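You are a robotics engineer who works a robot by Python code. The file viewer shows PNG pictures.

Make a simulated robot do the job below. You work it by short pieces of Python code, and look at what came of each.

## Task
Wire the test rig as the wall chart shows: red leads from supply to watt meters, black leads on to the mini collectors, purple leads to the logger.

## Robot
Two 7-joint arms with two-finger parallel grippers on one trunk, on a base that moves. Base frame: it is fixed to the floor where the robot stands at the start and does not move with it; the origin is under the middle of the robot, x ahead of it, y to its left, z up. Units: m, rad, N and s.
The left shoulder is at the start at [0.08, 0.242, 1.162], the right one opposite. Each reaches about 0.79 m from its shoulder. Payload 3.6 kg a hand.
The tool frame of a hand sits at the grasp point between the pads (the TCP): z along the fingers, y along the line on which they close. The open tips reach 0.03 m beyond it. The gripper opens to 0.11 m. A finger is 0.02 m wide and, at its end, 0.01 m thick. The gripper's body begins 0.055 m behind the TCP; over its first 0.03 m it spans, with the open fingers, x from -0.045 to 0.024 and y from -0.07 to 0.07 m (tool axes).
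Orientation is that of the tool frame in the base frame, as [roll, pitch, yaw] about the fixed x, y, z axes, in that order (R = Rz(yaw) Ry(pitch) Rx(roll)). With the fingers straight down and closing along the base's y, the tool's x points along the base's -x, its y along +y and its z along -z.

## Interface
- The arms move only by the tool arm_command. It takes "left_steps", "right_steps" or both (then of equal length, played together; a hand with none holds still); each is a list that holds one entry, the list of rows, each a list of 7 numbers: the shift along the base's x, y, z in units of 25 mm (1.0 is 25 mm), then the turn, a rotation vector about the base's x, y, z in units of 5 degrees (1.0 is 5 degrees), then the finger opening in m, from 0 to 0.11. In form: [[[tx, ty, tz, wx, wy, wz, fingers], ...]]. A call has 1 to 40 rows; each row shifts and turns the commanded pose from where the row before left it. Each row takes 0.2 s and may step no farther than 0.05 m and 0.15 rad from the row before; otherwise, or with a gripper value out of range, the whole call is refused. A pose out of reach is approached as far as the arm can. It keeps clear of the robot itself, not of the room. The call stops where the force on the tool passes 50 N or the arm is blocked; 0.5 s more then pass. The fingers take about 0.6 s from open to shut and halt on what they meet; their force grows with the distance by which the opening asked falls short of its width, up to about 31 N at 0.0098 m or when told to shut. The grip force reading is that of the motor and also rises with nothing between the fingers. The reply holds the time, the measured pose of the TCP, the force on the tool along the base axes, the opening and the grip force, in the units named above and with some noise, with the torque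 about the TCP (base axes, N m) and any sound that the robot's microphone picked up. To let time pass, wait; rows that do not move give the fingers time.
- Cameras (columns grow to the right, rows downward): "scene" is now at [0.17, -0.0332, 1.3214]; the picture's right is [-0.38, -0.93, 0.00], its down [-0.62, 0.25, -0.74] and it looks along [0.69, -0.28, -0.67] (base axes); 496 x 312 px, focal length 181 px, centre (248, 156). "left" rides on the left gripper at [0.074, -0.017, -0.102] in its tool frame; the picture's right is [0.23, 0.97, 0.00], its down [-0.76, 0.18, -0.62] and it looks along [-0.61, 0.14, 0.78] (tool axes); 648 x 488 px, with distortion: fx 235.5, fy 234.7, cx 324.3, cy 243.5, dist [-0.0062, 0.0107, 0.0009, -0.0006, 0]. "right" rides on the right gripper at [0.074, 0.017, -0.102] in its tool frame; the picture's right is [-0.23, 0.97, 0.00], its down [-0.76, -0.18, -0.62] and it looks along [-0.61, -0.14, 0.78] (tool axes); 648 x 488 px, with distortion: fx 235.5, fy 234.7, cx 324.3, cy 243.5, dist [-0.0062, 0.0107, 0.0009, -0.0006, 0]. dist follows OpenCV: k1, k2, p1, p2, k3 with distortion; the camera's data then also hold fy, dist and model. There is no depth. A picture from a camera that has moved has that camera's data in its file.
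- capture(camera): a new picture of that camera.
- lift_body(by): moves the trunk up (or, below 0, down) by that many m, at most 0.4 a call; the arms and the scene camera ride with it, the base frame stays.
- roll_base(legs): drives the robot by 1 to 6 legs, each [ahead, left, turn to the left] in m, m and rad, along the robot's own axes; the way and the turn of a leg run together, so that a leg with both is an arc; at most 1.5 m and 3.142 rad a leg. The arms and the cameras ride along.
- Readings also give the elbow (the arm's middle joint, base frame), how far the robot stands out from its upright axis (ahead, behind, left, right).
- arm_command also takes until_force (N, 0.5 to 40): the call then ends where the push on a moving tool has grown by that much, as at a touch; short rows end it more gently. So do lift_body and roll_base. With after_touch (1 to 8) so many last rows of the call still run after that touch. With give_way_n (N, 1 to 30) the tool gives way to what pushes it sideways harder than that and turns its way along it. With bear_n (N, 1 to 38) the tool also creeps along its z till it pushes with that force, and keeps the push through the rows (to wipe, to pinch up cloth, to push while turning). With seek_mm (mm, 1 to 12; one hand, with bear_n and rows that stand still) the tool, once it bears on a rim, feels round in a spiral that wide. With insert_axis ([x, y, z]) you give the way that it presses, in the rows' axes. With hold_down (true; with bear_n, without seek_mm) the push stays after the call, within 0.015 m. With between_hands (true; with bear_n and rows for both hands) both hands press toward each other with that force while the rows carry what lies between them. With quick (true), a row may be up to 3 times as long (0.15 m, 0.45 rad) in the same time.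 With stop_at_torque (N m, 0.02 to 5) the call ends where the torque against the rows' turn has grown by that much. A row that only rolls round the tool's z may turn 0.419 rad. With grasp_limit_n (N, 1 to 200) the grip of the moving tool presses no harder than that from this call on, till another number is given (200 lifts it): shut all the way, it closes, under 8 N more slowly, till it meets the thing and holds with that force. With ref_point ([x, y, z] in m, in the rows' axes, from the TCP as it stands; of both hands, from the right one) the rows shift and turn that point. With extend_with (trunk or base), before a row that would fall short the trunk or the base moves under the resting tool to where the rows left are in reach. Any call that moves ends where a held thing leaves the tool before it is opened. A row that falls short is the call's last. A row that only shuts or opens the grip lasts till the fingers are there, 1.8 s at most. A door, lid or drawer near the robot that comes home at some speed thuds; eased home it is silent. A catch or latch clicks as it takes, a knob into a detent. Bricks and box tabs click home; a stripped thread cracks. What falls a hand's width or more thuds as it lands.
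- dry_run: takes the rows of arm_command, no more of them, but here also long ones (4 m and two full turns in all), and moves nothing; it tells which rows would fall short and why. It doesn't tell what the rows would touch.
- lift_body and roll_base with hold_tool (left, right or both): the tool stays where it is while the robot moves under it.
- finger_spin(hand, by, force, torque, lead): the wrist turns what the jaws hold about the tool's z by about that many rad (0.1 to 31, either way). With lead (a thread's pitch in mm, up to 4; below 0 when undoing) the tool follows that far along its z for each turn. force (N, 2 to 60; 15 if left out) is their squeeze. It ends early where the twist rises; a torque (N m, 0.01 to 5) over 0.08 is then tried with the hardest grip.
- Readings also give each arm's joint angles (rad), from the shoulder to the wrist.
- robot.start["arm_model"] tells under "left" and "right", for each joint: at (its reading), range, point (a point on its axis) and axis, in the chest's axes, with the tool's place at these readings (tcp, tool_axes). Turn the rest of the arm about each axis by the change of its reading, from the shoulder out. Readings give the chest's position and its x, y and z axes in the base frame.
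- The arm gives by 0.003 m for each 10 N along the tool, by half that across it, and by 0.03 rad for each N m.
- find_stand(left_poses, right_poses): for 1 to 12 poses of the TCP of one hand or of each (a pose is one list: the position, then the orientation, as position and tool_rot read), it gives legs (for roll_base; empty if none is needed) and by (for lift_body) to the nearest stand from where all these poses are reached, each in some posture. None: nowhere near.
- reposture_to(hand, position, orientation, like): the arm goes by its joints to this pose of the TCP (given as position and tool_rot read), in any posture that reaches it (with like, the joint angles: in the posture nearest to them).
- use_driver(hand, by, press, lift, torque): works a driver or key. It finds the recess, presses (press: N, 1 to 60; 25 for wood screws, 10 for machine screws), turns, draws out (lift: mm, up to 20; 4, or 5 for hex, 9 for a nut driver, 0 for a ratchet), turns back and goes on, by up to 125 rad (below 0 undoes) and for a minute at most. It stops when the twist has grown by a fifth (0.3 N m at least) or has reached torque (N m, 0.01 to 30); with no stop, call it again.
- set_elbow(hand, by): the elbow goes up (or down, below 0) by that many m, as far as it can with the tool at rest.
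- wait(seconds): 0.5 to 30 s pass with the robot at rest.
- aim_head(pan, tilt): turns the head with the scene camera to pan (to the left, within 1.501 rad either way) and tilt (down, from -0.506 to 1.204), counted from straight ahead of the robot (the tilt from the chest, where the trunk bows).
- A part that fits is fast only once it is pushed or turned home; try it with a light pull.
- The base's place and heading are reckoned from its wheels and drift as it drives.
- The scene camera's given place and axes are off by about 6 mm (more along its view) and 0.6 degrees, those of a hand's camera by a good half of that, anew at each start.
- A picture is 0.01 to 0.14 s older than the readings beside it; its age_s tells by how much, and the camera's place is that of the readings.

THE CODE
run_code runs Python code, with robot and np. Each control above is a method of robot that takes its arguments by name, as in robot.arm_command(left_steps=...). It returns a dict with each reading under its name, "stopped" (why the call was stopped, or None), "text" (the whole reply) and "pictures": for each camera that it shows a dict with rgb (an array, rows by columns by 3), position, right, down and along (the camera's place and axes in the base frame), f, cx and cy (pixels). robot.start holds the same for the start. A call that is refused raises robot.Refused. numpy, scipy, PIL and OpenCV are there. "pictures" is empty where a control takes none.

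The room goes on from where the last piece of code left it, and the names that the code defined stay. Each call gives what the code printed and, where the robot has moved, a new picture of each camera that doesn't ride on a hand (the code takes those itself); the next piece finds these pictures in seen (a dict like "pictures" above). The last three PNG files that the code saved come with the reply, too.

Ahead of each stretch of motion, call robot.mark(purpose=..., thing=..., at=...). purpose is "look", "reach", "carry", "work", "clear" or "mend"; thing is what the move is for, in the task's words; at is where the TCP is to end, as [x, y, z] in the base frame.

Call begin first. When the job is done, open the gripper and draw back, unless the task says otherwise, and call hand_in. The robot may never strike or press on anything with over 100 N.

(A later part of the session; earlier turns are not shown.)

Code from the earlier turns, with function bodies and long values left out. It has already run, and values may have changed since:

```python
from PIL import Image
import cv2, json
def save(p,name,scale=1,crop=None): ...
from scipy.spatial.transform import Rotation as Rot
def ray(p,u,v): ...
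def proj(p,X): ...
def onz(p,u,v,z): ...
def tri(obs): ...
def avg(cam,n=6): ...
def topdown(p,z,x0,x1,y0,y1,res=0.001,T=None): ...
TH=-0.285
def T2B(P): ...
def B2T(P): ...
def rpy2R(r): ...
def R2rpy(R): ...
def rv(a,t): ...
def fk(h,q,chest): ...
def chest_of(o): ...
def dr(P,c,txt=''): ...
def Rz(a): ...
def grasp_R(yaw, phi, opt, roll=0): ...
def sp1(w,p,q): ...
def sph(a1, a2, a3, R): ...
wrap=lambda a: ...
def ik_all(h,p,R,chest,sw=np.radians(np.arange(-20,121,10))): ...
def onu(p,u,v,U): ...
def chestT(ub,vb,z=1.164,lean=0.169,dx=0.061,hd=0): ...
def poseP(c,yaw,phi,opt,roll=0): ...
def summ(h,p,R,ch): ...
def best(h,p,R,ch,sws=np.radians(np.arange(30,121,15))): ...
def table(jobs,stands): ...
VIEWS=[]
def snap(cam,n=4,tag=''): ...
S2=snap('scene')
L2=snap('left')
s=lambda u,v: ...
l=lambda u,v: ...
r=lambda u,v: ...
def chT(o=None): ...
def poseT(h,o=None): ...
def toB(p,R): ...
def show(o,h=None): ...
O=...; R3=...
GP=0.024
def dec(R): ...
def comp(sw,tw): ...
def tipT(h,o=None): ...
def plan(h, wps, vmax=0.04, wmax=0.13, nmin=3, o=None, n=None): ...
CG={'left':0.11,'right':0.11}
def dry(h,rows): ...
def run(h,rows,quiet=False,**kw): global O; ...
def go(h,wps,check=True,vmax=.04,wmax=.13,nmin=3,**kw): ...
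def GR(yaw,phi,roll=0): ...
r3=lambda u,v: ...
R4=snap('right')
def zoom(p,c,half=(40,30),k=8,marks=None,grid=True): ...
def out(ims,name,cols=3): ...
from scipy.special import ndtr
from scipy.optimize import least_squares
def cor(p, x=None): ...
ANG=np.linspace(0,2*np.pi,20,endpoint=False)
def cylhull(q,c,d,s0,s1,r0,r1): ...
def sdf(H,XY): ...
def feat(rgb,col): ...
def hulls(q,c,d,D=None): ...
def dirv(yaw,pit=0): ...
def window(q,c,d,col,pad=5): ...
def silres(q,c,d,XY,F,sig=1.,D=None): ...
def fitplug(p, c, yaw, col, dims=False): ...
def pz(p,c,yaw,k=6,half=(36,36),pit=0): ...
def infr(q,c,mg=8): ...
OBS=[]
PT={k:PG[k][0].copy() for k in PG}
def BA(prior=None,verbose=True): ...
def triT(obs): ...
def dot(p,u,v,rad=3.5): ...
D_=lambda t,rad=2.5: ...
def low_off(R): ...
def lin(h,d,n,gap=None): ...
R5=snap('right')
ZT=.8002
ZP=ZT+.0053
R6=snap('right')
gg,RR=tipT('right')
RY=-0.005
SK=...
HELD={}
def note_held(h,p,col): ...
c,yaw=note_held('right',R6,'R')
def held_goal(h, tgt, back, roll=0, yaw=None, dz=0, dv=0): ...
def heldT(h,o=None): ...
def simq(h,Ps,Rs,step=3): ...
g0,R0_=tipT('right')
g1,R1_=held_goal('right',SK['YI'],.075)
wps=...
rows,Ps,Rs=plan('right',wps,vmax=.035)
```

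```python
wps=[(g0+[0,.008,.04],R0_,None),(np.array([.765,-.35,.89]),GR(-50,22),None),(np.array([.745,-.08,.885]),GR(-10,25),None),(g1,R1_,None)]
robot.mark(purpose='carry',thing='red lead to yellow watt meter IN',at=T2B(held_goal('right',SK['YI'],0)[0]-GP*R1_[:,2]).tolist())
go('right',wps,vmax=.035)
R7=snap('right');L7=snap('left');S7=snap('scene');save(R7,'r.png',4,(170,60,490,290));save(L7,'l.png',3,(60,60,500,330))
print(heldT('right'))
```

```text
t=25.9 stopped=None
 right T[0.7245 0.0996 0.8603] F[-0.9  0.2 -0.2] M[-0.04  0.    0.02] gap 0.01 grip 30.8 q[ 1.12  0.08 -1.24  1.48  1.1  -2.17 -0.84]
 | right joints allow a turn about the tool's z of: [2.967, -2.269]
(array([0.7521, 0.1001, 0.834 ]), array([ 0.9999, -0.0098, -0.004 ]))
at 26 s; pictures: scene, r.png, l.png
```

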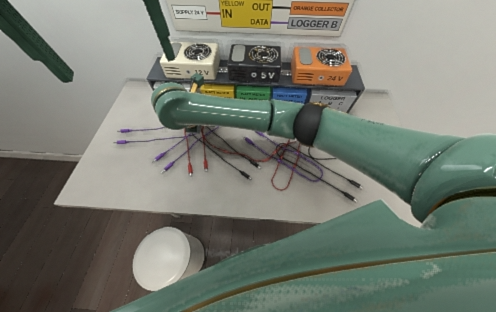

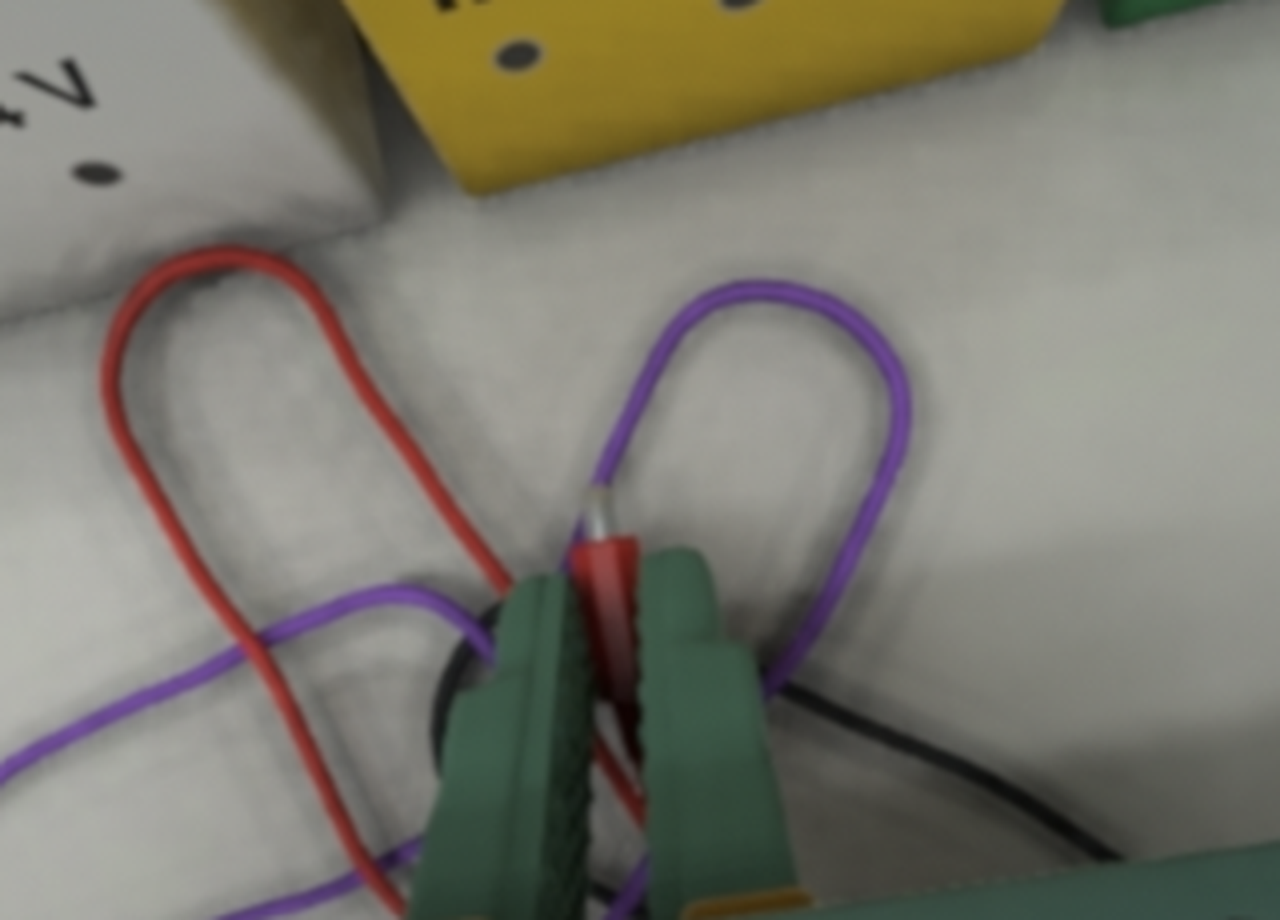

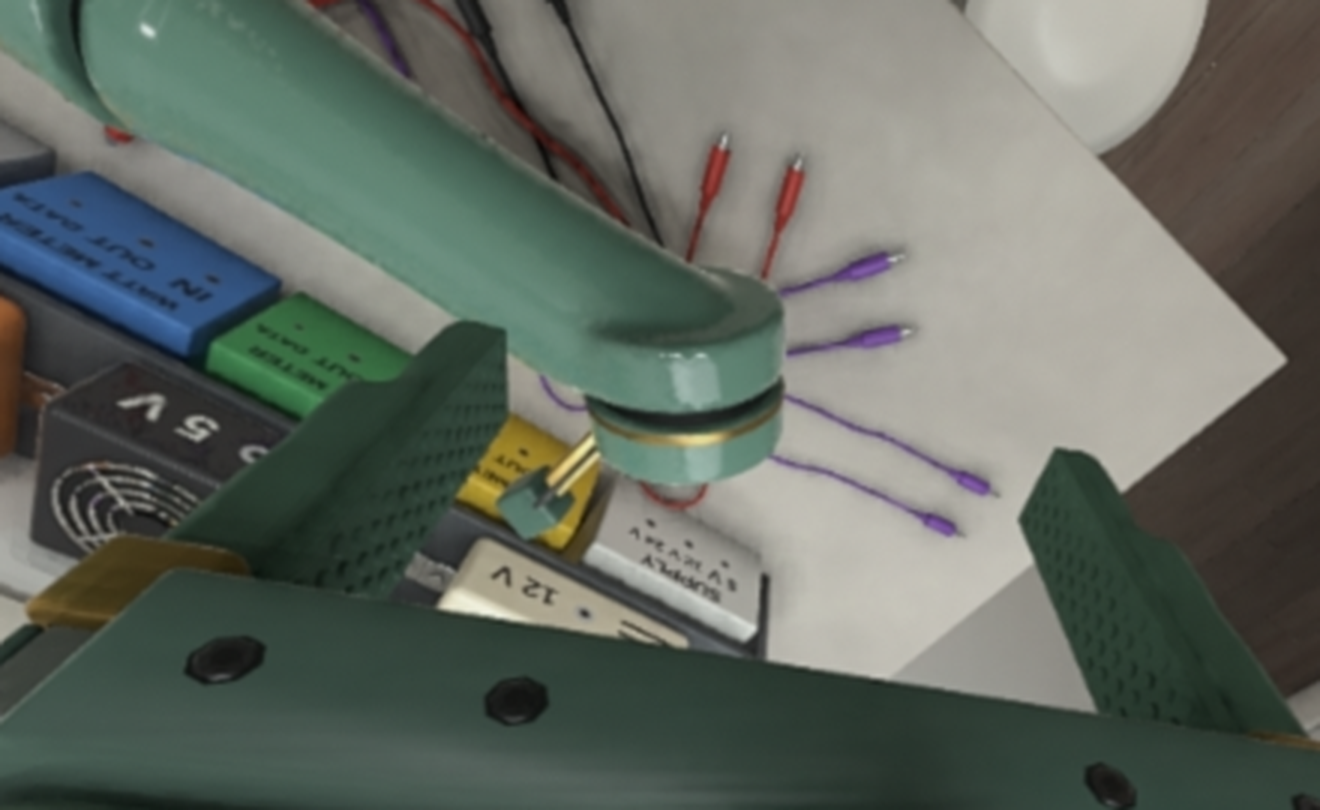

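```python
def circ(q,c,r):
    n=dirv(RY+np.pi/2);return proj(q,c+np.outer(np.cos(ANG),n)*r+np.outer(np.sin(ANG),[0,0,1.])*r)
def srad(k): return .0019 if k[0]=='L' or k[1:]=='D' else .003
def findsock(p,k,search=5):
    q=cor(p);c=SK[k];uv=proj(q,c)[0];H=circ(q,c,srad(k))-uv
    g=p['rgb'].astype(float);g=g.max(2) if k!='Ck' else g.mean(2)
    def win(uv,pad):
        n=int(np.abs(H).max()+pad+2);X,Y=np.meshgrid(np.arange(-n,n+1)+int(round(uv[0])),np.arange(-n,n+1)+int(round(uv[1])));XY=np.stack([X.ravel(),Y.ravel()],1)
        XY=XY[(XY[:,0]>=0)&(XY[:,0]<g.shape[1])&(XY[:,1]>=0)&(XY[:,1]<g.shape[0])]
        XY=XY[sdf(H+uv,XY)<pad];return XY,g[XY[:,1],XY[:,0]]
    def res(x,XY,F,ret=False):
        m=ndtr(-sdf(H*x[2]+x[:2],XY)/.9);A=np.stack([m,np.ones_like(m)],1);kk=np.linalg.lstsq(A,F,rcond=None)[0]
        return kk if ret else F-A@kk
    pad=1.8 if k[0]=='C' else 3
    bs=None
    for du in range(-search,search+1):
        for dv in range(-search,search+1):
            x=np.r_[uv+[du,dv],1];XY,F=win(x[:2],pad);kk=res(x,XY,F,1);sc=kk[0]+1.5*np.std(res(x,XY,F))
            if bs is None or sc<bs[0]: bs=(sc,x)
    x=bs[1]
    for it in range(2):
        XY,F=win(x[:2],pad);so=least_squares(res,x,args=(XY,F),bounds=([-9e9,-9e9,.7],[9e9,9e9,1.3]));x=so.x
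    kk=res(x,XY,F,1);return x,-kk[0],np.std(so.fun),H*x[2]+x[:2],uv
def onface(p,k,uv):
    o,d=ray(cor(p),*uv);n=dirv(RY);return o+d*((SK[k]-o)@n)/(d@n)
def socks(p,keys,name='s.png',add=True,search=5,sg=.3):
    ims=[];R_={}
    for k in keys.split():
        if not infr(cor(p),SK[k],10): print(k,'out');continue
        x,ct,e,H,uv=findsock(p,k,search);X=onface(p,k,x[:2]);ok=ct>25 and e<.25*ct;R_[k]=X
        print(k,'px',x.round(2),'off',(x[:2]-uv).round(1),'contrast %.0f err %.1f'%(ct,e),'face',X,'' if ok else 'BAD')
        im=zoom(p,x[:2],(16,14),7,[H],False);cv2.putText(im,k,(3,15),0,.5,(255,255,255));ims.append(im)
        if add and ok: OBS.append((p,k,x[0],x[1],sg));PT.setdefault(k,SK[k].copy())
    if name: out(ims,name,6)
    return R_
socks(R7,'S12 S24 YI YO YD GI GO')
socks(L2,'S5 S12 S24 YI YO GO GD BI BO BD Cc','l.png',search=2)
print(B2T(O['right_elbow']))
g1,R1_=held_goal('right',SK['YI'],.022)
go('right',[(g1,R1_,None)],vmax=.02)
R8=snap('right');socks(R8,'S12 S24 YI YO YD GI GO');print(heldT('right'))
save(R8,'r.png',8,(250,120,400,240))
```

```text
S12 px [147.23 115.93   1.14] off [-2.1  1.7] contrast 89 err 3.0 face [0.8273 0.2057 0.8329] 
S24 px [193.89 103.1    1.13] off [-1.5  1.8] contrast 98 err 3.3 face [0.8271 0.171  0.8327] 
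YI px [299.1   73.64   1.1 ] off [0.1 1.8] contrast 91 err 2.3 face [0.8267 0.0993 0.8323] 
YO px [355.55  57.65   1.11] off [1.1 1.9] contrast 93 err 2.8 face [0.8266 0.0643 0.8321] 
YD px [416.36  40.2    1.23] off [2.4 1.9] contrast 86 err 3.4 face [0.8264 0.0291 0.8318] 
GI out
GO out
S5 px [301.32 247.54   0.7 ] off [-0.9  0.7] contrast 110 err 5.2 face [0.8274 0.2347 0.8381] 
S12 px [289.29 240.85   0.7 ] off [-1.   0.7] contrast 126 err 5.1 face [0.8273 0.2009 0.8382] 
S24 px [276.62 233.81   0.78] off [-1.1  0.6] contrast 116 err 6.2 face [0.8271 0.1669 0.8382] 
YI px [248.75 218.26   0.71] off [-1.2  0.6] contrast 107 err 5.2 face [0.8267 0.0972 0.838 ] 
YO px [234.13 210.14   0.78] off [-1.4  0.5] contrast 106 err 4.3 face [0.8266 0.0632 0.838 ] 
GO px [177.65 178.69   0.75] off [-1.9  0.2] contrast 67 err 2.5 face [ 0.826  -0.0538  0.8377] 
GD px [159.24 168.15   0.94] off [-1.9 -0.1] contrast 41 err 2.8 face [ 0.8258 -0.088   0.8368] 
BI px [130.27 152.21   0.94] off [-2.  0.] contrast 64 err 3.1 face [ 0.8256 -0.1369  0.8371] 
BO px [108.22 140.09   0.98] off [-2.4 -0.1] contrast 63 err 3.1 face [ 0.8254 -0.1711  0.8372] 
BD px [ 84.64 126.94   0.97] off [-2.6 -0.3] contrast 50 err 3.0 face [ 0.8252 -0.2052  0.8368] 
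Cc px [254.5  264.02   1.03] off [-1.4  0.9] contrast 135 err 2.6 face [0.8455 0.146  0.9368] 
[ 0.6174 -0.1892  0.9884]
t=27.5 stopped=None
 right T[0.7764 0.0974 0.8598] F[ 0.6 -0.4 -0.2] M[ 0.   -0.03  0.  ] gap 0.01 grip 31.1 q[ 1.19  0.1  -1.23  1.32  1.03 -1.97 -1.03]
 | right joints allow a turn about the tool's z of: [3.665, -2.094]
S12 px [166.29 195.72   1.06] off [-3.5  2.6] contrast 35 err 3.4 face [0.8273 0.2099 0.8293] 
S24 px [212.05 185.75   1.01] off [-2.4  2.6] contrast 56 err 4.1 face [0.8271 0.1741 0.8289] 
YI px [315.9  163.54   1.12] off [0.9 2.8] contrast 20 err 2.8 face [0.8267 0.0996 0.8268] BAD
YO px [370.05 151.59   1.1 ] off [1.5 2.8] contrast 35 err 2.3 face [0.8266 0.0636 0.8269] 
YD px [429.11 138.95   1.05] off [3.4 2.9] contrast 37 err 2.3 face [0.8264 0.0266 0.8261] 
GI px [530.49 107.95   0.96] off [14.5 -7.8] contrast 29 err 1.9 face [ 0.8262 -0.0198  0.8421] 
GO px [584.51 102.2    1.3 ] off [-2.7  3.3] contrast 3 err 1.9 face [ 0.826  -0.0553  0.8288] BAD
(array([0.8042, 0.0982, 0.8338]), array([1.    , 0.0012, 0.006 ]))
at 27 s; pictures: scene, l.png, s.png, r.png
```

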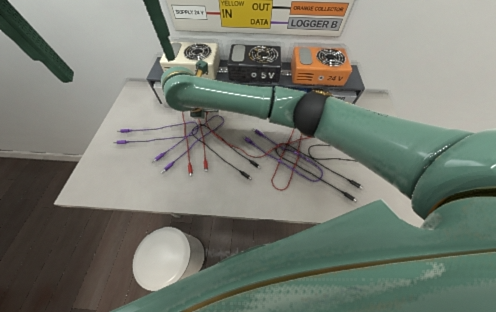

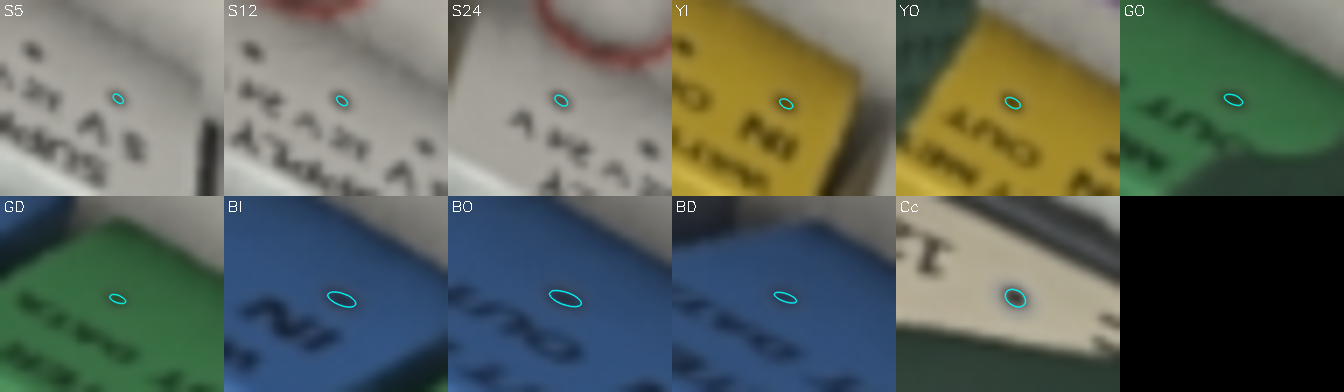

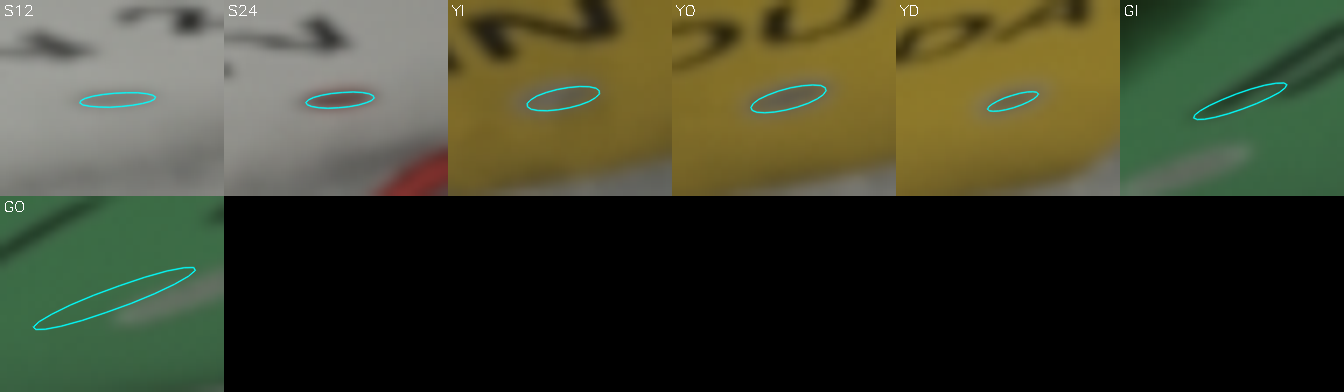

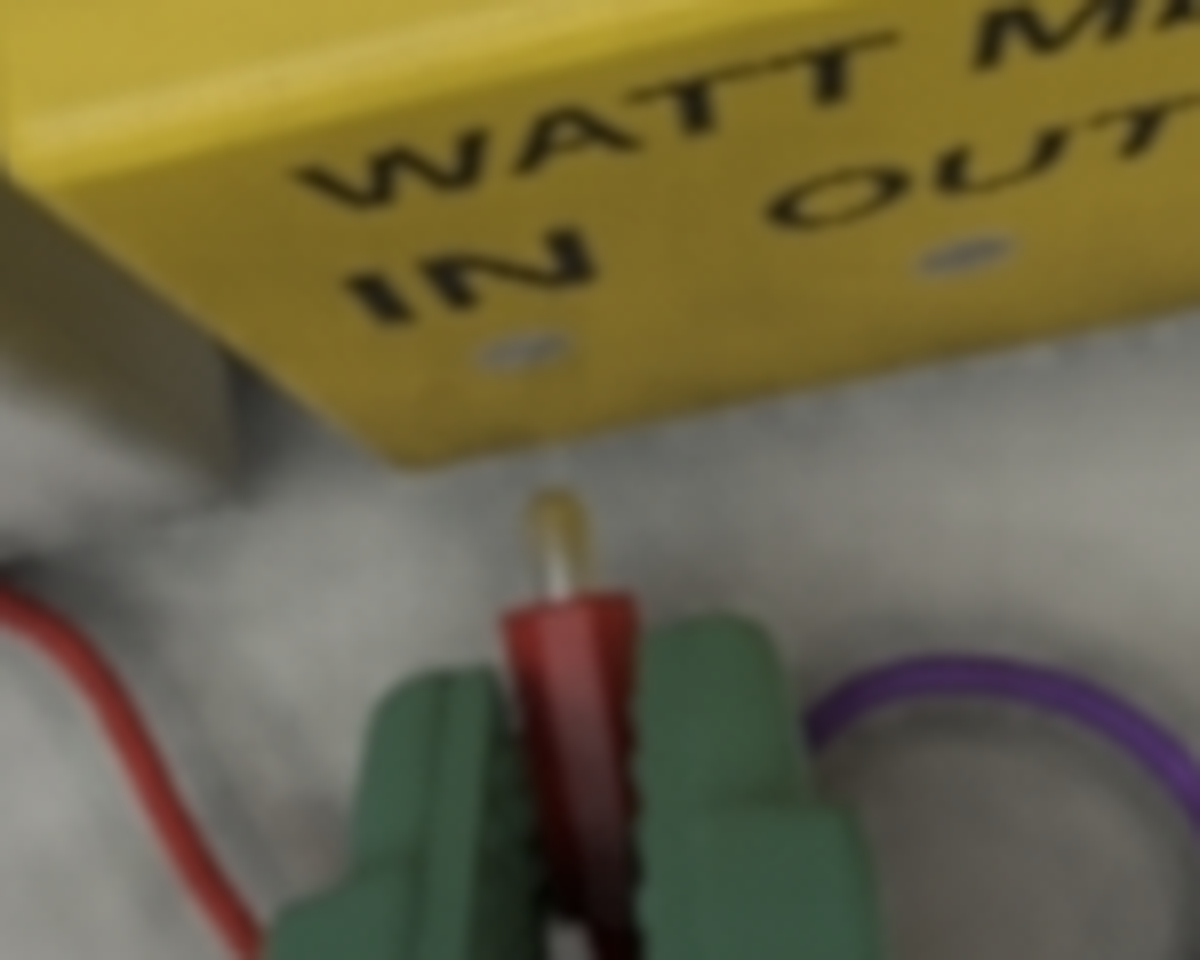

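```python
OBS=[o for o in OBS if not(o[0] is R8 and o[1]=='GI')];OBS.append((R8,'YI',315.9,163.54,.3));PT.pop('GI',None)
def tri2(k,ps):
    return triT([(o[0],o[2],o[3]) for o in OBS if o[1]==k and any(o[0] is p for p in ps)])
for k in 'S12 S24 YI YO YD'.split(): print(k,tri2(k,[R7,R8]))
socks(S2,'S5 S12 S24 YI YO GI GO BI BO LA LB LC Cc Co','s.png',search=1,sg=.4)
LOW=[k for k in SK if k[0]!='C']
def prior(P,zp):
    r=[(zp-ZP)/.0003];ks=[k for k in LOW if k in P];A=np.array([P[k] for k in ks])
    r+=list((A[:,2]-A[:,2].mean())/.0003);r+=list((A[:,0]-np.polyval(np.polyfit(A[:,1],A[:,0],1),A[:,1]))/.0003);return r
BA(prior)
for k in SK:
    if k in PT: print(k,PT[k])
for k in 'S12 S24 YI YO YD'.split(): print(k,tri2(k,[R7,R8]))
```

```text
S12 (array([0.8253, 0.2035, 0.8364]), [np.float64(0.0004836920314276456), np.float64(0.00048369203142756967)])
S24 (array([0.8252, 0.1695, 0.836 ]), [np.float64(0.0003402528997276792), np.float64(0.0003402528997276958)])
YI (array([0.8243, 0.0987, 0.8362]), [np.float64(0.00019719186716539937), np.float64(0.0001971918671654125)])
YO (array([0.8242, 0.0647, 0.8359]), [np.float64(7.127937816437459e-05), np.float64(7.1279378164372e-05)])
YD (array([0.8238, 0.0304, 0.8362]), [np.float64(0.0002593460243904461), np.float64(0.0002593460243904301)])
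S5 px [169.13  99.14   0.7 ] off [ 0.2 -0.8] contrast 85 err 9.4 face [0.8274 0.235  0.8378] 
S12 px [178.81  99.61   0.7 ] off [ 0.2 -0.8] contrast 108 err 6.9 face [0.8273 0.201  0.8378] 
S24 px [188.35 100.13   0.7 ] off [ 0.1 -0.8] contrast 96 err 7.5 face [0.8271 0.1677 0.8376] 
YI px [208.58 101.11   0.7 ] off [ 0.3 -0.8] contrast 74 err 10.2 face [0.8267 0.0972 0.8376] 
YO px [218.29 101.63   0.7 ] off [ 0.3 -0.7] contrast 88 err 8.9 face [0.8266 0.0636 0.8375] 
GI px [242.28 102.79   0.7 ] off [ 0.3 -0.8] contrast 53 err 3.7 face [ 0.8262 -0.0191  0.8376] 
GO px [252.35 103.19   0.7 ] off [ 0.5 -0.8] contrast 41 err 4.5 face [ 0.826  -0.0537  0.838 ] 
BI px [276.71 104.55   0.7 ] off [ 0.5 -0.7] contrast 47 err 5.8 face [ 0.8256 -0.1368  0.8373] 
BO px [286.71 105.11   0.7 ] off [ 0.5 -0.6] contrast 48 err 3.8 face [ 0.8254 -0.1708  0.8369] 
LA px [317.69 106.45   0.7 ] off [ 0.5 -0.8] contrast 47 err 3.2 face [ 0.8249 -0.2751  0.8378] 
LB px [327.8  107.06   0.86] off [ 0.6 -0.7] contrast 30 err 8.8 face [ 0.8247 -0.3091  0.8373] BAD
LC px [338.14 107.5    0.7 ] off [ 0.8 -0.7] contrast 49 err 3.1 face [ 0.8245 -0.3435  0.8376] 
Cc px [187.65  71.27   0.93] off [ 0.4 -0.9] contrast 154 err 4.0 face [0.8455 0.1458 0.9363] 
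Co px [320.92  77.28   0.7 ] off [ 0.7 -0.9] contrast 140 err 6.7 face [ 0.8435 -0.2541  0.9361] 
code18:27: RuntimeWarning: invalid value encountered in sqrt
  so=least_squares(f,x0,loss='soft_l1',f_scale=2,x_scale=.001);C,ex,P=un(so.x);sd=np.sqrt(np.diag(np.linalg.inv(so.jac.T@so.jac)))
left [0.0026 0.0041 0.0057 0.0056 0.     0.0007] +- [0.0004 0.0006 0.0007 0.0016 0.0014 0.0014]
right [-0.002  -0.0025 -0.002   0.0023  0.007  -0.005 ] +- [0.0004 0.0005 0.0006 0.0013 0.0012 0.0012]
scene [-0.0015  0.0011  0.0073 -0.0061  0.0032 -0.0021] +- [0.0018 0.0027 0.0009 0.0044 0.0025 0.0013]
zp,fw,fl [0.8051 0.0094 0.0277] [0.0004 0.0002 0.0006] rms 0.706355550429938
big [('right', 'S12', array([3.2, 0.1]))]
fingers [-1.4 -0.3 -1.2 -0.5 -2.3 -0.5 -2.4 -0.9  2.7 -0.   2.8  1.1 -1.   1.1  0.6 -0.2 -0.  -0.  -0.4  0.  -0.6  0.4]
S5 [0.8247 0.2364 0.8374]
S12 [0.8246 0.2032 0.8375]
S24 [0.8245 0.1692 0.8375]
YI [0.824  0.0986 0.8374]
YO [0.8238 0.0646 0.8374]
YD [0.8236 0.0303 0.8374]
GI [ 0.8235 -0.0176  0.8375]
GO [ 0.8234 -0.052   0.8375]
GD [ 0.8231 -0.0858  0.8374]
BI [ 0.8229 -0.1346  0.8374]
BO [ 0.8228 -0.1686  0.8375]
BD [ 0.8226 -0.2023  0.8374]
LA [ 0.8223 -0.2734  0.8375]
LC [ 0.8219 -0.3418  0.8375]
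Cc [0.8439 0.1475 0.9356]
Co [ 0.7752 -0.2261  0.9851]
S12 (array([0.8247, 0.2034, 0.8375]), [np.float64(0.0004104816887878628), np.float64(0.0004104816887877895)])
S24 (array([0.8246, 0.1694, 0.8372]), [np.float64(0.00027003192337342476), np.float64(0.0002700319233732779)])
YI (array([0.8239, 0.0986, 0.8376]), [np.float64(0.0002510611309150343), np.float64(0.00025106113091503897)])
YO (array([0.8238, 0.0646, 0.8374]), [np.float64(0.00011251003746540145), np.float64(0.0001125100374654116)])
YD (array([0.8234, 0.0304, 0.8378]), [np.float64(0.00028607269057308576), np.float64(0.0002860726905731826)])
at 27 s; pictures: s.png
```

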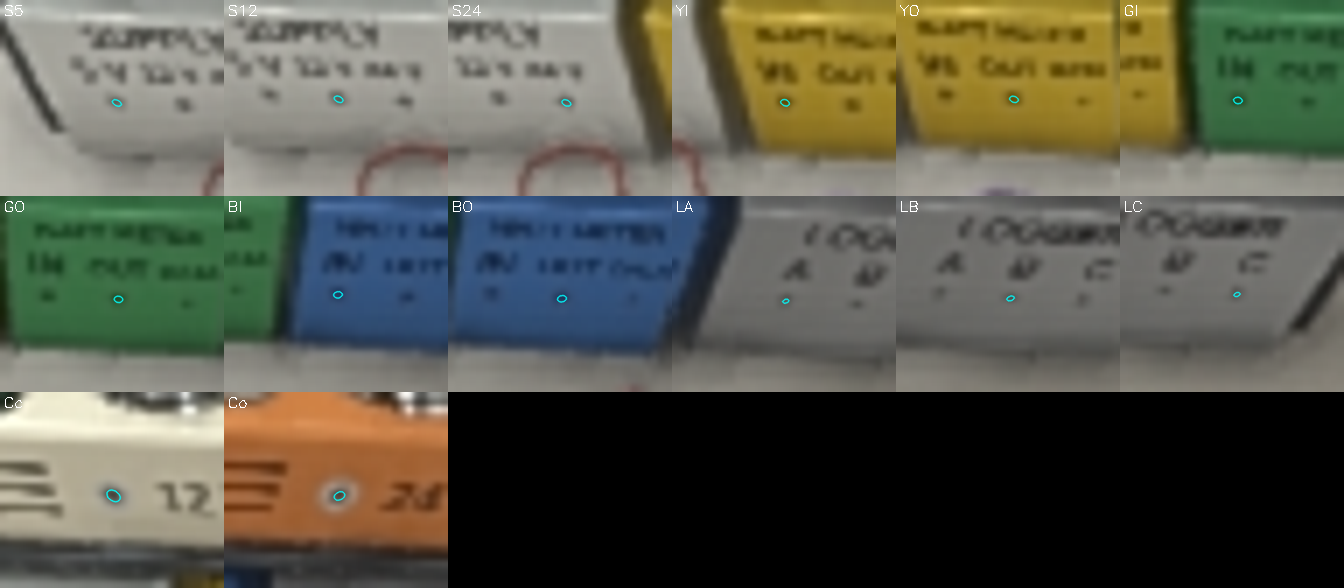

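```python
OBS=[o for o in OBS if o[1]!='Co'];PT.pop('Co')
for k in SK:
    if k in PT: SK[k]=PT[k].copy()
SK['LB']=(SK['LA']+SK['LC'])/2;SK['Ck']=SK['Cc']+[-.001,-.2,0];SK['Co']=SK['Cc']+[-.002,-.4,0]
def feat2(rgb,col):
    r_,g,b=rgb.astype(float).T
    if col=='R': return np.clip((r_-g)/(r_+g+20)/.35,0,1).T
    if col=='P': return np.clip((b-g)/(b+g+20)/.28,0,1).T
    return np.clip((85-(r_+g+b)/3)/40,0,1).T
def held_meas(h,p,upd=True):
    q=cor(p);c,d=heldT(h,p['obs']);t,R=poseT(h,p['obs']);n=R[:,1];col=HELD[h]['col'];x=np.zeros(2)
    rgb=q['rgb'].astype(float);grn=cv2.dilate(((rgb[...,1]-rgb[...,0])>9).astype(np.uint8),np.ones((3,3)))
    for it in range(3):
        W=cylhull(q,c+d*x[0]+n*x[1],d,.003,-.005,.0078,.0078);lo=W.min(0).astype(int);hi=W.max(0).astype(int)+1
        X,Y=np.meshgrid(np.arange(lo[0],hi[0]),np.arange(lo[1],hi[1]));XY=np.stack([X.ravel(),Y.ravel()],1);XY=XY[(sdf(W,XY)<0)&(grn[XY[:,1],XY[:,0]]==0)]
        F=feat2(q['rgb'][XY[:,1],XY[:,0]],col);x=least_squares(lambda x:silres(q,c+d*x[0]+n*x[1],d,XY,F),x,x_scale=.001).x
    c2=c+d*x[0]+n*x[1];print('in hand: along,lateral change mm',(x*1000).round(2),'c',R.T@(c2-t))
    if upd: HELD[h]['c']=R.T@(c2-t)
    return zoom(p,proj(q,c2)[0],(26,26),8,[hulls(q,c2,d)[0],cylhull(q,c2,d,0,.0095,.00275,.00275)],False)
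out([held_meas('right',p) for p in(R6,R7,R8)],'l.png')
g1,R1_=held_goal('right',SK['YI'],.0125,dz=-.0003)
robot.mark(purpose='work',thing='red plug into yellow watt meter IN',at=T2B(held_goal('right',SK['YI'],0)[0]-GP*R1_[:,2]).tolist())
go('right',[(g1,R1_,None)],vmax=.01);print(heldT('right'),SK['YI'])
R9=snap('right');save(R9,'s.png',8,(270,140,380,230))
```

```text
in hand: along,lateral change mm [-0.86 -0.22] c [ 0.0081 -0.0008  0.0366]
in hand: along,lateral change mm [-0.13 -0.94] c [ 0.008  -0.0018  0.0365]
in hand: along,lateral change mm [ 1.24 -0.52] c [ 0.009  -0.0023  0.0372]
t=28.4 stopped=None
 right T[0.7841 0.0952 0.8628] F[-0.1  0.2 -0.1] M[ 0.01 -0.01 -0.01] gap 0.01 grip 30.7 q[ 1.2   0.1  -1.22  1.3   1.05 -1.97 -1.05]
 | right joints allow a turn about the tool's z of: [3.84, -2.094]
(array([0.8119, 0.0972, 0.8366]), array([ 1.    , -0.0044, -0.001 ])) [0.824  0.0986 0.8374]
at 28 s; pictures: scene, l.png, s.png
```

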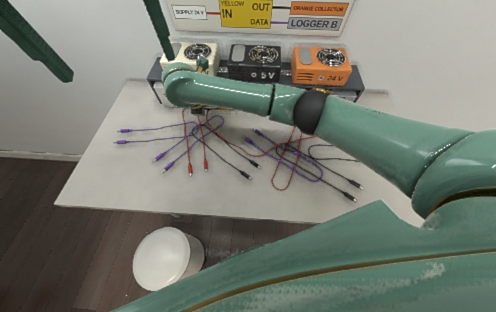

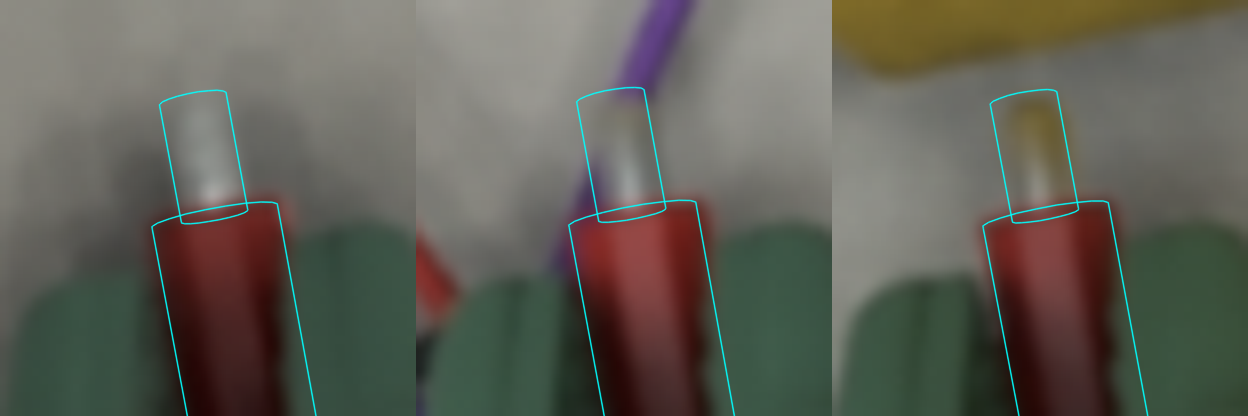

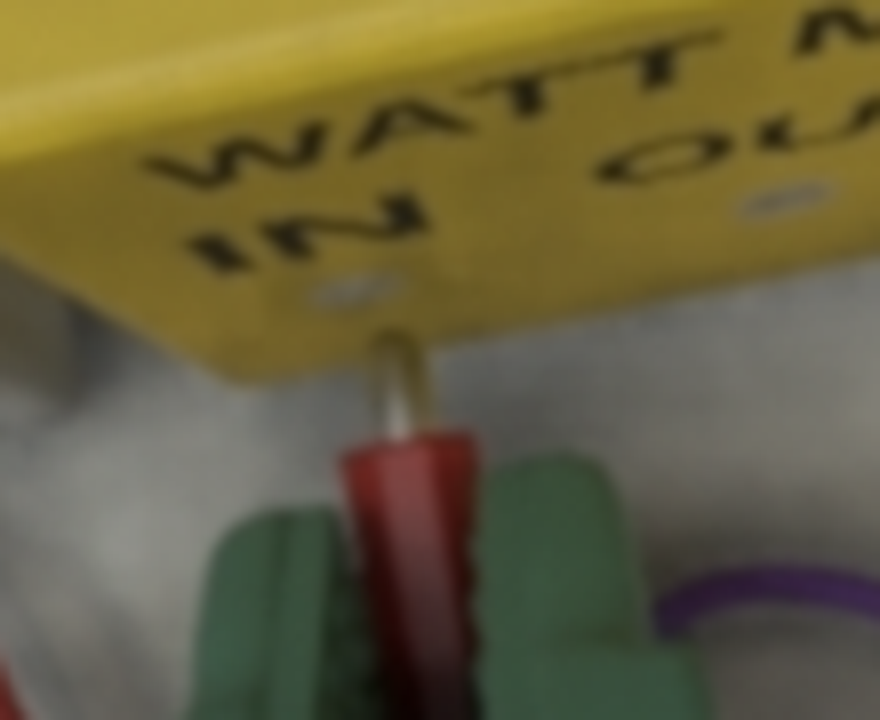

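```python
def mount(p):
    t=np.array(p['obs'][p['cam']+'_position']);R=rpy2R(p['obs'][p['cam']+'_tool_rot']);M=np.stack([p['right'],p['down'],p['along']],1)
    return R.T@(p['position']-t),R.T@M
for p in VIEWS:
    if p['cam']!='scene':
        a,M=mount(p);print(p['cam'],a,Rot.from_matrix(M).as_rotvec())
for i in range(4):
    p=robot.capture(camera='right')['pictures']['right'];print(p['position'],p['along'],p['right'],p['age_s'])
print(R9['position'],R9['along'])
```

```text
left [ 0.0727 -0.0175 -0.102 ] [-0.5677 -0.449   1.2892]
right [ 0.0756  0.0169 -0.1027] [-0.4792 -0.6011  1.7246]
left [ 0.0743 -0.0186 -0.1009] [-0.5682 -0.4501  1.287 ]
right [ 0.0738  0.0186 -0.1026] [-0.4793 -0.602   1.7244]
right [ 0.0729  0.0188 -0.1027] [-0.4803 -0.6015  1.7226]
right [ 0.0736  0.0184 -0.1032] [-0.4765 -0.6031  1.7212]
right [ 0.0736  0.0172 -0.1029] [-0.478  -0.6026  1.7246]
right [ 0.0725  0.0184 -0.1022] [-0.476  -0.6051  1.7216]
right [ 0.0714  0.0173 -0.101 ] [-0.4767 -0.6017  1.7197]
left [ 0.0716 -0.0191 -0.102 ] [-0.5687 -0.4497  1.2873]
right [ 0.0736  0.0165 -0.1018] [-0.4799 -0.6021  1.7237]
right [ 0.0732  0.0166 -0.1029] [-0.4788 -0.6042  1.7228]
[ 0.7795 -0.1459  0.9891] [-0.0397  0.1553 -0.9871] [-0.4597 -0.8799 -0.1199] 0.086
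[ 0.7795 -0.1459  0.9891] [-0.0397  0.1553 -0.9871] [-0.4597 -0.8799 -0.1199] 0.086
[ 0.7795 -0.1459  0.9891] [-0.0397  0.1553 -0.9871] [-0.4597 -0.8799 -0.1199] 0.086
[ 0.7795 -0.1459  0.9891] [-0.0397  0.1553 -0.9871] [-0.4597 -0.8799 -0.1199] 0.086
[ 0.7795 -0.1459  0.9891] [-0.0397  0.1553 -0.9871]
at 28 s; pictures: none, as the robot has not moved
```

```python
L9=snap('left');S9=snap('scene')
for p in(L2,L7,L9):
    q=cor(p);f=fitplug(p,PT['P1a']+dirv(1.71)*.013,1.71,'P');f2=fitplug(p,PT['P2a']+dirv(2.42)*.013,2.42,'P')
    print(p['position'],p['along'],'tcp',p['obs']['left_position'],p['obs']['left_tool_rot'],proj(q,f[0])[0].round(2),f[0],proj(q,f2[0])[0].round(2),f2[0])
for p in(S2,S7,S9): print(p['position'],p['along'],p['right'],p['obs']['chest position'],p['obs']['robot x, y, heading'])
for p in(R4,R5,R6,R7,R8,R9): print(B2T(p['position']),B2T(p['along']),B2T(p['right']))
```

```text
[ 0.4988 -0.0835  1.2782] [ 0.5824  0.2183 -0.783 ] tcp [0.5699, -0.0556, 1.1771] [-3.141, -0.002, -3.013] [376.98 236.35] [0.7054 0.3796 0.8051] [359.22 170.63] [0.6068 0.2315 0.8051]
[ 0.4983 -0.0826  1.2792] [ 0.5823  0.2188 -0.7829] tcp [0.5667, -0.0546, 1.177] [-3.141, -0.002, -3.013] [376.48 236.44] [0.706  0.3806 0.8051] [359.06 170.9 ] [0.6067 0.233  0.8051]
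[ 0.4982 -0.0828  1.2792] [ 0.5824  0.219  -0.7828] tcp [0.5667, -0.0549, 1.1771] [-3.141, 0.0, -3.013] [376.79 236.55] [0.7058 0.3814 0.8051] [359.08 170.88] [0.6067 0.2329 0.8051]
[ 0.3265 -0.1638  1.296 ] [ 0.4839 -0.1104 -0.8681] [-0.222  -0.975   0.0003] [0.2314, -0.1525, 1.1655] [0.1696, -0.1564, 0.129]
[ 0.3249 -0.1636  1.2969] [ 0.4845 -0.1107 -0.8678] [-0.2223 -0.975   0.0002] [0.2309, -0.1519, 1.1664] [0.1693, -0.1563, 0.128]
[ 0.3249 -0.1639  1.297 ] [ 0.4845 -0.1105 -0.8678] [-0.2224 -0.975   0.    ] [0.2308, -0.1522, 1.1664] [0.1693, -0.1563, 0.128]
[ 0.744  -0.5097  1.0091] [ 0.1138  0.1082 -0.9876] [-0.9934 -0.002  -0.1147]
[ 0.7423 -0.5126  0.9571] [ 0.1259  0.1075 -0.9862] [-0.9915 -0.0183 -0.1286]
[ 0.7427 -0.5123  0.9569] [ 0.1243  0.1084 -0.9863] [-0.9917 -0.0185 -0.1271]
[0.7293 0.0818 0.9838] [-0.0817  0.1451 -0.986 ] [-0.1959 -0.9723 -0.1269]
[0.7816 0.0805 0.9852] [-0.0749  0.1441 -0.9868] [-0.1886 -0.9737 -0.1279]
[0.7891 0.0791 0.9891] [-0.0818  0.1379 -0.9871] [-0.1938 -0.9737 -0.1199]
at 28 s; pictures: none, as the robot has not moved
```

```python
MNT={}
for h in('left','right'):
    ms=[mount(p) for p in VIEWS if p['cam']==h];MNT[h]=[np.mean([m[0] for m in ms],0),Rot.from_matrix([m[1] for m in ms]).mean().as_matrix()]
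MNT['left'][0]=np.array([.074,-.0175,-.102]);MNT['right'][0]=np.array([.074,.0175,-.102])
def toolof(p):
    a,M=MNT[p['cam']];C=np.stack([p['right'],p['down'],p['along']],1);U,_,V=np.linalg.svd(C);R=Rz(-TH)@U@V@M.T
    return B2T(p['position'])-R@a,R
def moved(p,x):
    q=dict(p);q['position']=p['position']+T2B(x[:3]);Rr=Rot.from_rotvec(T2B(x[3:])).as_matrix()
    for k in('right','down','along'): q[k]=Rr@p[k]
    return q
def pnp(p,ob,st=.003,sr=.003):
    f=lambda x:np.r_[np.concatenate([(proj(cor(moved(p,x)),SK[k])[0]-uv)/.25 for k,uv in ob.items()]),x[:3]/st,x[3:]/sr]
    so=least_squares(f,np.zeros(6),x_scale=.001,loss='soft_l1');print('pnp shift mm',(so.x[:3]*1000).round(1),'rot',so.x[3:].round(4),'res px',(so.fun[:-6]*.25).round(1))
    return moved(p,so.x)
def sockobs(p,keys,search=4):
    ob={};ims=[]
    for k in keys.split():
        if not infr(cor(p),SK[k],10): continue
        x,ct,e,H,uv=findsock(p,k,search);ok=ct>12 and e<.22*ct
        if ok: ob[k]=x[:2]
        im=zoom(p,x[:2],(14,10),5,[H],False);cv2.putText(im,k+('' if ok else ' BAD'),(3,12),0,.45,(255,255,255));ims.append(im)
    return ob,ims
def heldP(p):
    t,R=toolof(p);H=HELD[p['cam']];return t+R@H['c'],R@H['d']
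def held_meas(p,upd=True,lat=True):
    h=p['cam'];q=cor(p);c,d=heldP(p);t,R=toolof(p);n=R[:,1];col=HELD[h]['col'];x=np.zeros(2)
    for it in range(4):
        W=cylhull(q,c+d*x[0]+n*x[1],d,.003,-.0022,.008,.008);lo=W.min(0).astype(int);hi=W.max(0).astype(int)+1
        X,Y=np.meshgrid(np.arange(lo[0],hi[0]),np.arange(lo[1],hi[1]));XY=np.stack([X.ravel(),Y.ravel()],1);XY=XY[(sdf(W,XY)<0)]
        F=feat2(q['rgb'][XY[:,1],XY[:,0]],col);x=least_squares(lambda x:silres(q,c+d*x[0]+n*x[1],d,XY,F),x,x_scale=.001).x
    c2=c+d*x[0]+n*x[1]*lat;print('in hand: along,lateral change mm',(x*1000).round(2),'c',R.T@(c2-t),'px',proj(q,c2)[0].round(1))
    if upd: HELD[h]['c']=R.T@(c2-t)
    return zoom(p,proj(q,c2)[0],(26,26),8,[hulls(q,c2,d)[0],cylhull(q,c2,d,0,.009,.0025,.0025)],False)
out([held_meas(p) for p in(R6,R7,R8,R9)][1:],'l.png')
for p in(R7,R8,R9):
    ob,ims=sockobs(p,'S5 S12 S24 YI YO YD');pp=pnp(p,ob);print(list(ob),'plug - socket mm',((heldP(pp)[0]-SK['YI'])*1000).round(1),heldP(pp)[1])
out(ims,'s.png',6)
```

```text
in hand: along,lateral change mm [0.29 1.03] c [ 0.0092 -0.0012  0.0373] px [320.5 195.5]
in hand: along,lateral change mm [ 0.24 -0.55] c [ 0.0094 -0.0018  0.0375] px [319.6 195.3]
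in hand: along,lateral change mm [-0.18  0.44] c [ 0.0093 -0.0014  0.0374] px [320.3 195.4]
in hand: along,lateral change mm [0.07 0.05] c [ 0.0094 -0.0013  0.0374] px [320.3 195.3]
pnp shift mm [-0.2  0.2  0.4] rot [-0.0012 -0.     -0.001 ] res px [ 0.7 -0.  -0.3  0.  -0.2 -0.   0.3 -0.  -0.1 -0.   0.   0. ]
['S5', 'S12', 'S24', 'YI', 'YO', 'YD'] plug - socket mm [-72.9   2.3  -5.3] [ 1.     -0.0076 -0.0025]
pnp shift mm [ 0.2  1.  -0.6] rot [-0.0056  0.      0.0002] res px [ 0.8  0.1 -0.2 -0.  -0.1 -0.  -0.2 -0.1  0.2 -0.   0.   0.1]
['S5', 'S12', 'S24', 'YI', 'YO', 'YD'] plug - socket mm [-19.2   1.3  -4.9] [1.     0.0002 0.0052]
pnp shift mm [ 0.6  0.2 -1.6] rot [ 0.0005 -0.      0.0013] res px [ 0.1 -0.1 -0.2  0.2  0.9 -0.1 -0.2  0. ]
['S12', 'S24', 'YO', 'YD'] plug - socket mm [-12.4  -1.   -2.2] [ 1.     -0.0031 -0.0022]
at 28 s; pictures: l.png, s.png
```

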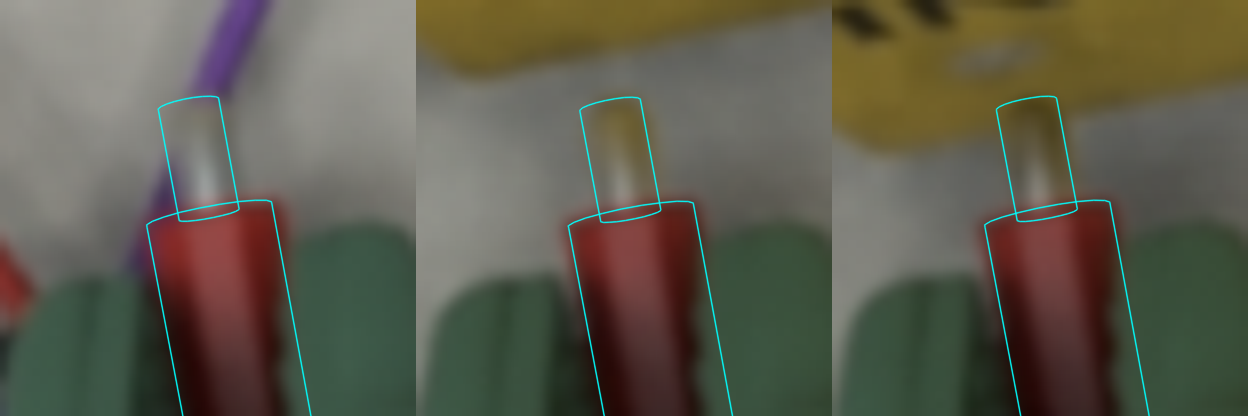

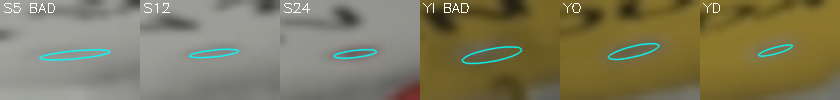

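```python
def still(h,n=2,gap=None): return lin(h,[0,0,0],n,gap)
rows=lin('right',[.001,.0013,.0013],1)+lin('right',dirv(RY)*.013,13)
run('right',rows,until_force=6)
R10=snap('right');save(R10,'s.png',8,(270,140,380,230))
ob,ims=sockobs(R10,'S5 S12 S24 YO YD');pp=pnp(R10,ob);held_meas(R10,False);print(list(ob),'plug - socket mm',((heldP(pp)[0]-SK['YI'])*1000).round(1),heldP(pp)[1])
```

```text
t=30.4 stopped=stopped in row 8 (right hand): the force on the tool changed by as much as was asked; the commanded pose now lies on the row's line, as far along as the tool got
 right T[0.7903 0.0975 0.865 ] F[-1.8 -1.1  1.4] M[ 0.    0.01 -0.05] gap 0.01 grip 31.2 q[ 1.21  0.09 -1.22  1.27  1.04 -1.95 -1.07]
 | right joints allow a turn about the tool's z of: [3.84, -2.094] | stopped in row 8 (right hand): the force on the tool changed by as much as was asked; the commanded pose now lies on the row's line, as far along as the tool got
pnp shift mm [-1.8 -8.8 12.7] rot [ 0.0015  0.0002 -0.0126] res px [-4.7 -0.2  1.  -0.1  0.   3.5]
in hand: along,lateral change mm [-0.14 -0.05] c [ 0.0092 -0.0014  0.0373] px [320.3 195.5]
['S5', 'S12', 'S24'] plug - socket mm [-8.1 -7.6 13.8] [ 0.9998 -0.0185 -0.0011]
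at 30 s; pictures: scene, s.png
```

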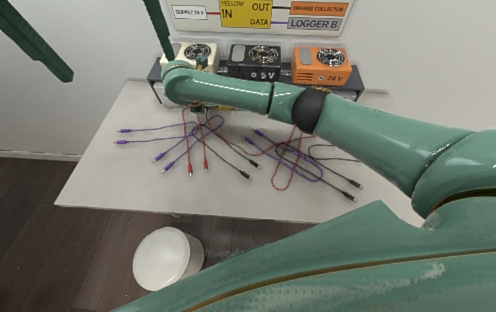

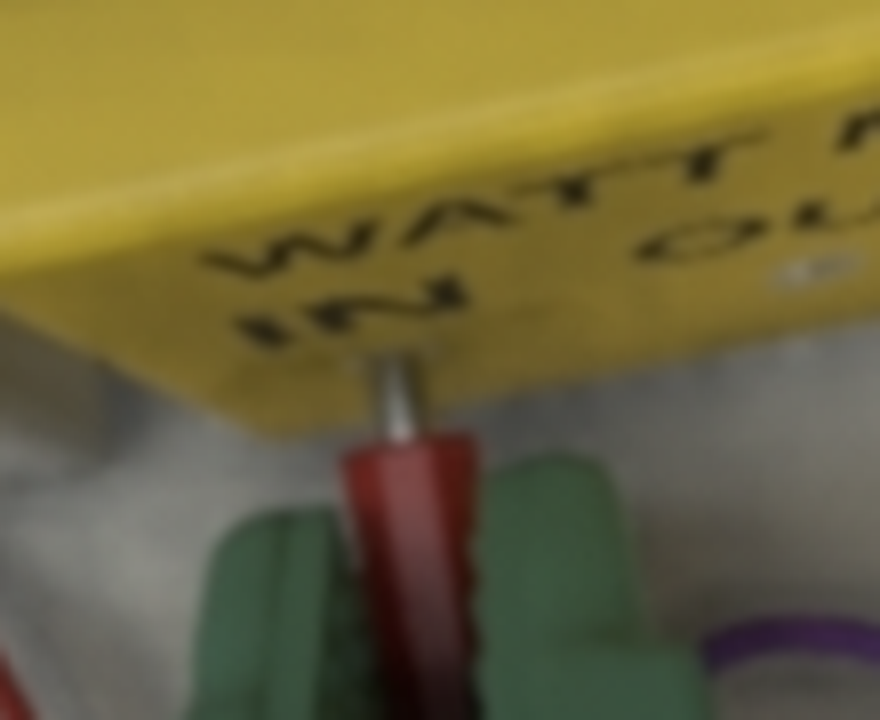

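```python
AX=T2B(dirv(RY)).tolist()
run('right',still('right',3),bear_n=14,seek_mm=2,insert_axis=AX)
R11=snap('right');save(R11,'s.png',8,(270,140,380,230));held_meas(R11,False)
print(heldP(R10)[0]-SK['YI'],heldP(R11)[0]-SK['YI'])
```

```text
t=33.9 stopped=stopped in row 3 (right hand): it sank and bears again, or is held from two sides; the commanded pose is now the measured one
 right T[0.7981 0.0982 0.8686] F[-2.  -0.7  0.6] M[-0.04  0.05 -0.06] gap 0.01 grip 30.7 q[ 1.24  0.07 -1.19  1.18  1.11 -1.94 -1.15]
 | right joints allow a turn about the tool's z of: [4.363, -1.92] | the right tool went since the first touch: [0.0076, -0.0019, 0.0023] | heard: snap | stopped in row 3 (right hand): it sank and bears again, or is held from two sides; the commanded pose is now the measured one
in hand: along,lateral change mm [ 0.04 -0.12] c [ 0.0094 -0.0014  0.0374] px [320.1 195.3]
[-0.0065  0.0013  0.0011] [0.0002 0.0013 0.0026]
at 34 s; pictures: scene, s.png
```

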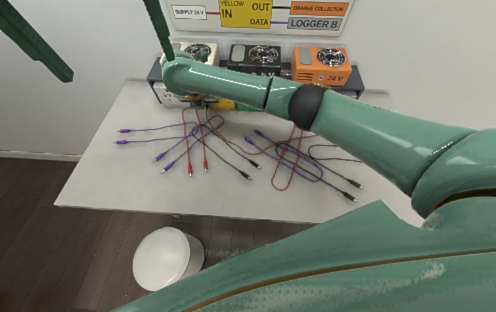

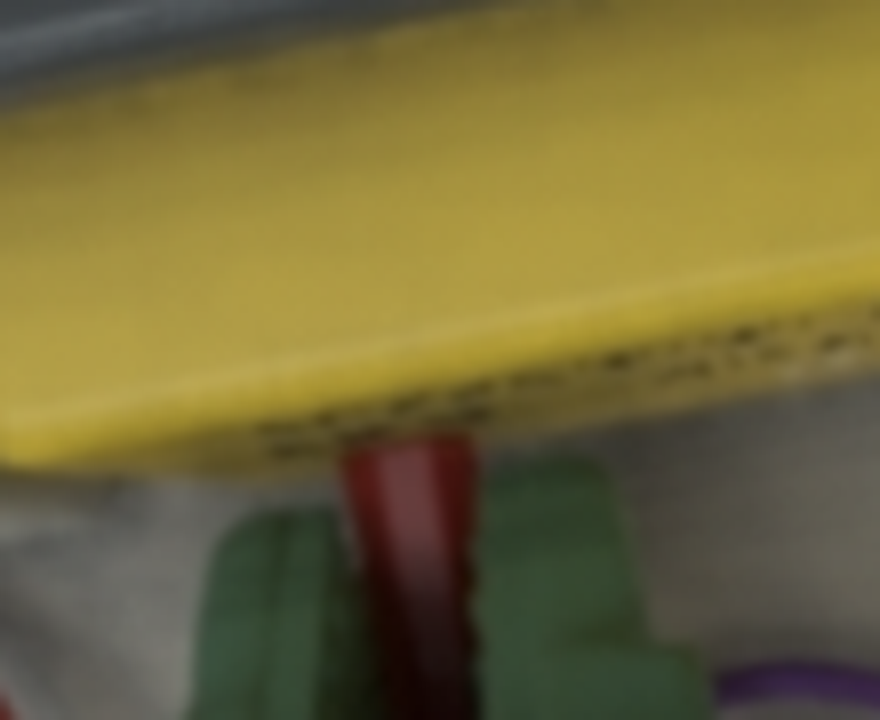

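```python
print(heldP(R11)[1])
DZ={'right':.0012,'left':.0012}
def release_rows(h,gap=.019): return still(h,1,.014)+still(h,1,gap)
def leave(h,wps,gap=.019,vmax=.035,wmax=.13):
    g,R=tipT(h);CG[h]=gap
    rows,Ps,Rs=plan(h,[(g+[-.02,0,.035],R,gap)]+wps,vmax,wmax)
    return release_rows(h,gap)+rows
rows=leave('right',[(np.array([.765,-.02,.91]),GR(-10,25),.026),(np.array([.72,-.30,.90]),GR(-70,25),.026)])
print(len(rows),dry('right',rows))
robot.mark(purpose='clear',thing='red plug in yellow watt meter IN',at=T2B([.78,.099,.90]).tolist())
run('right',rows[:6],quiet=True) if 0 else None
```

```text
[ 0.9973 -0.0029 -0.0733]
18 every row is in reach
at 34 s; pictures: scene
```

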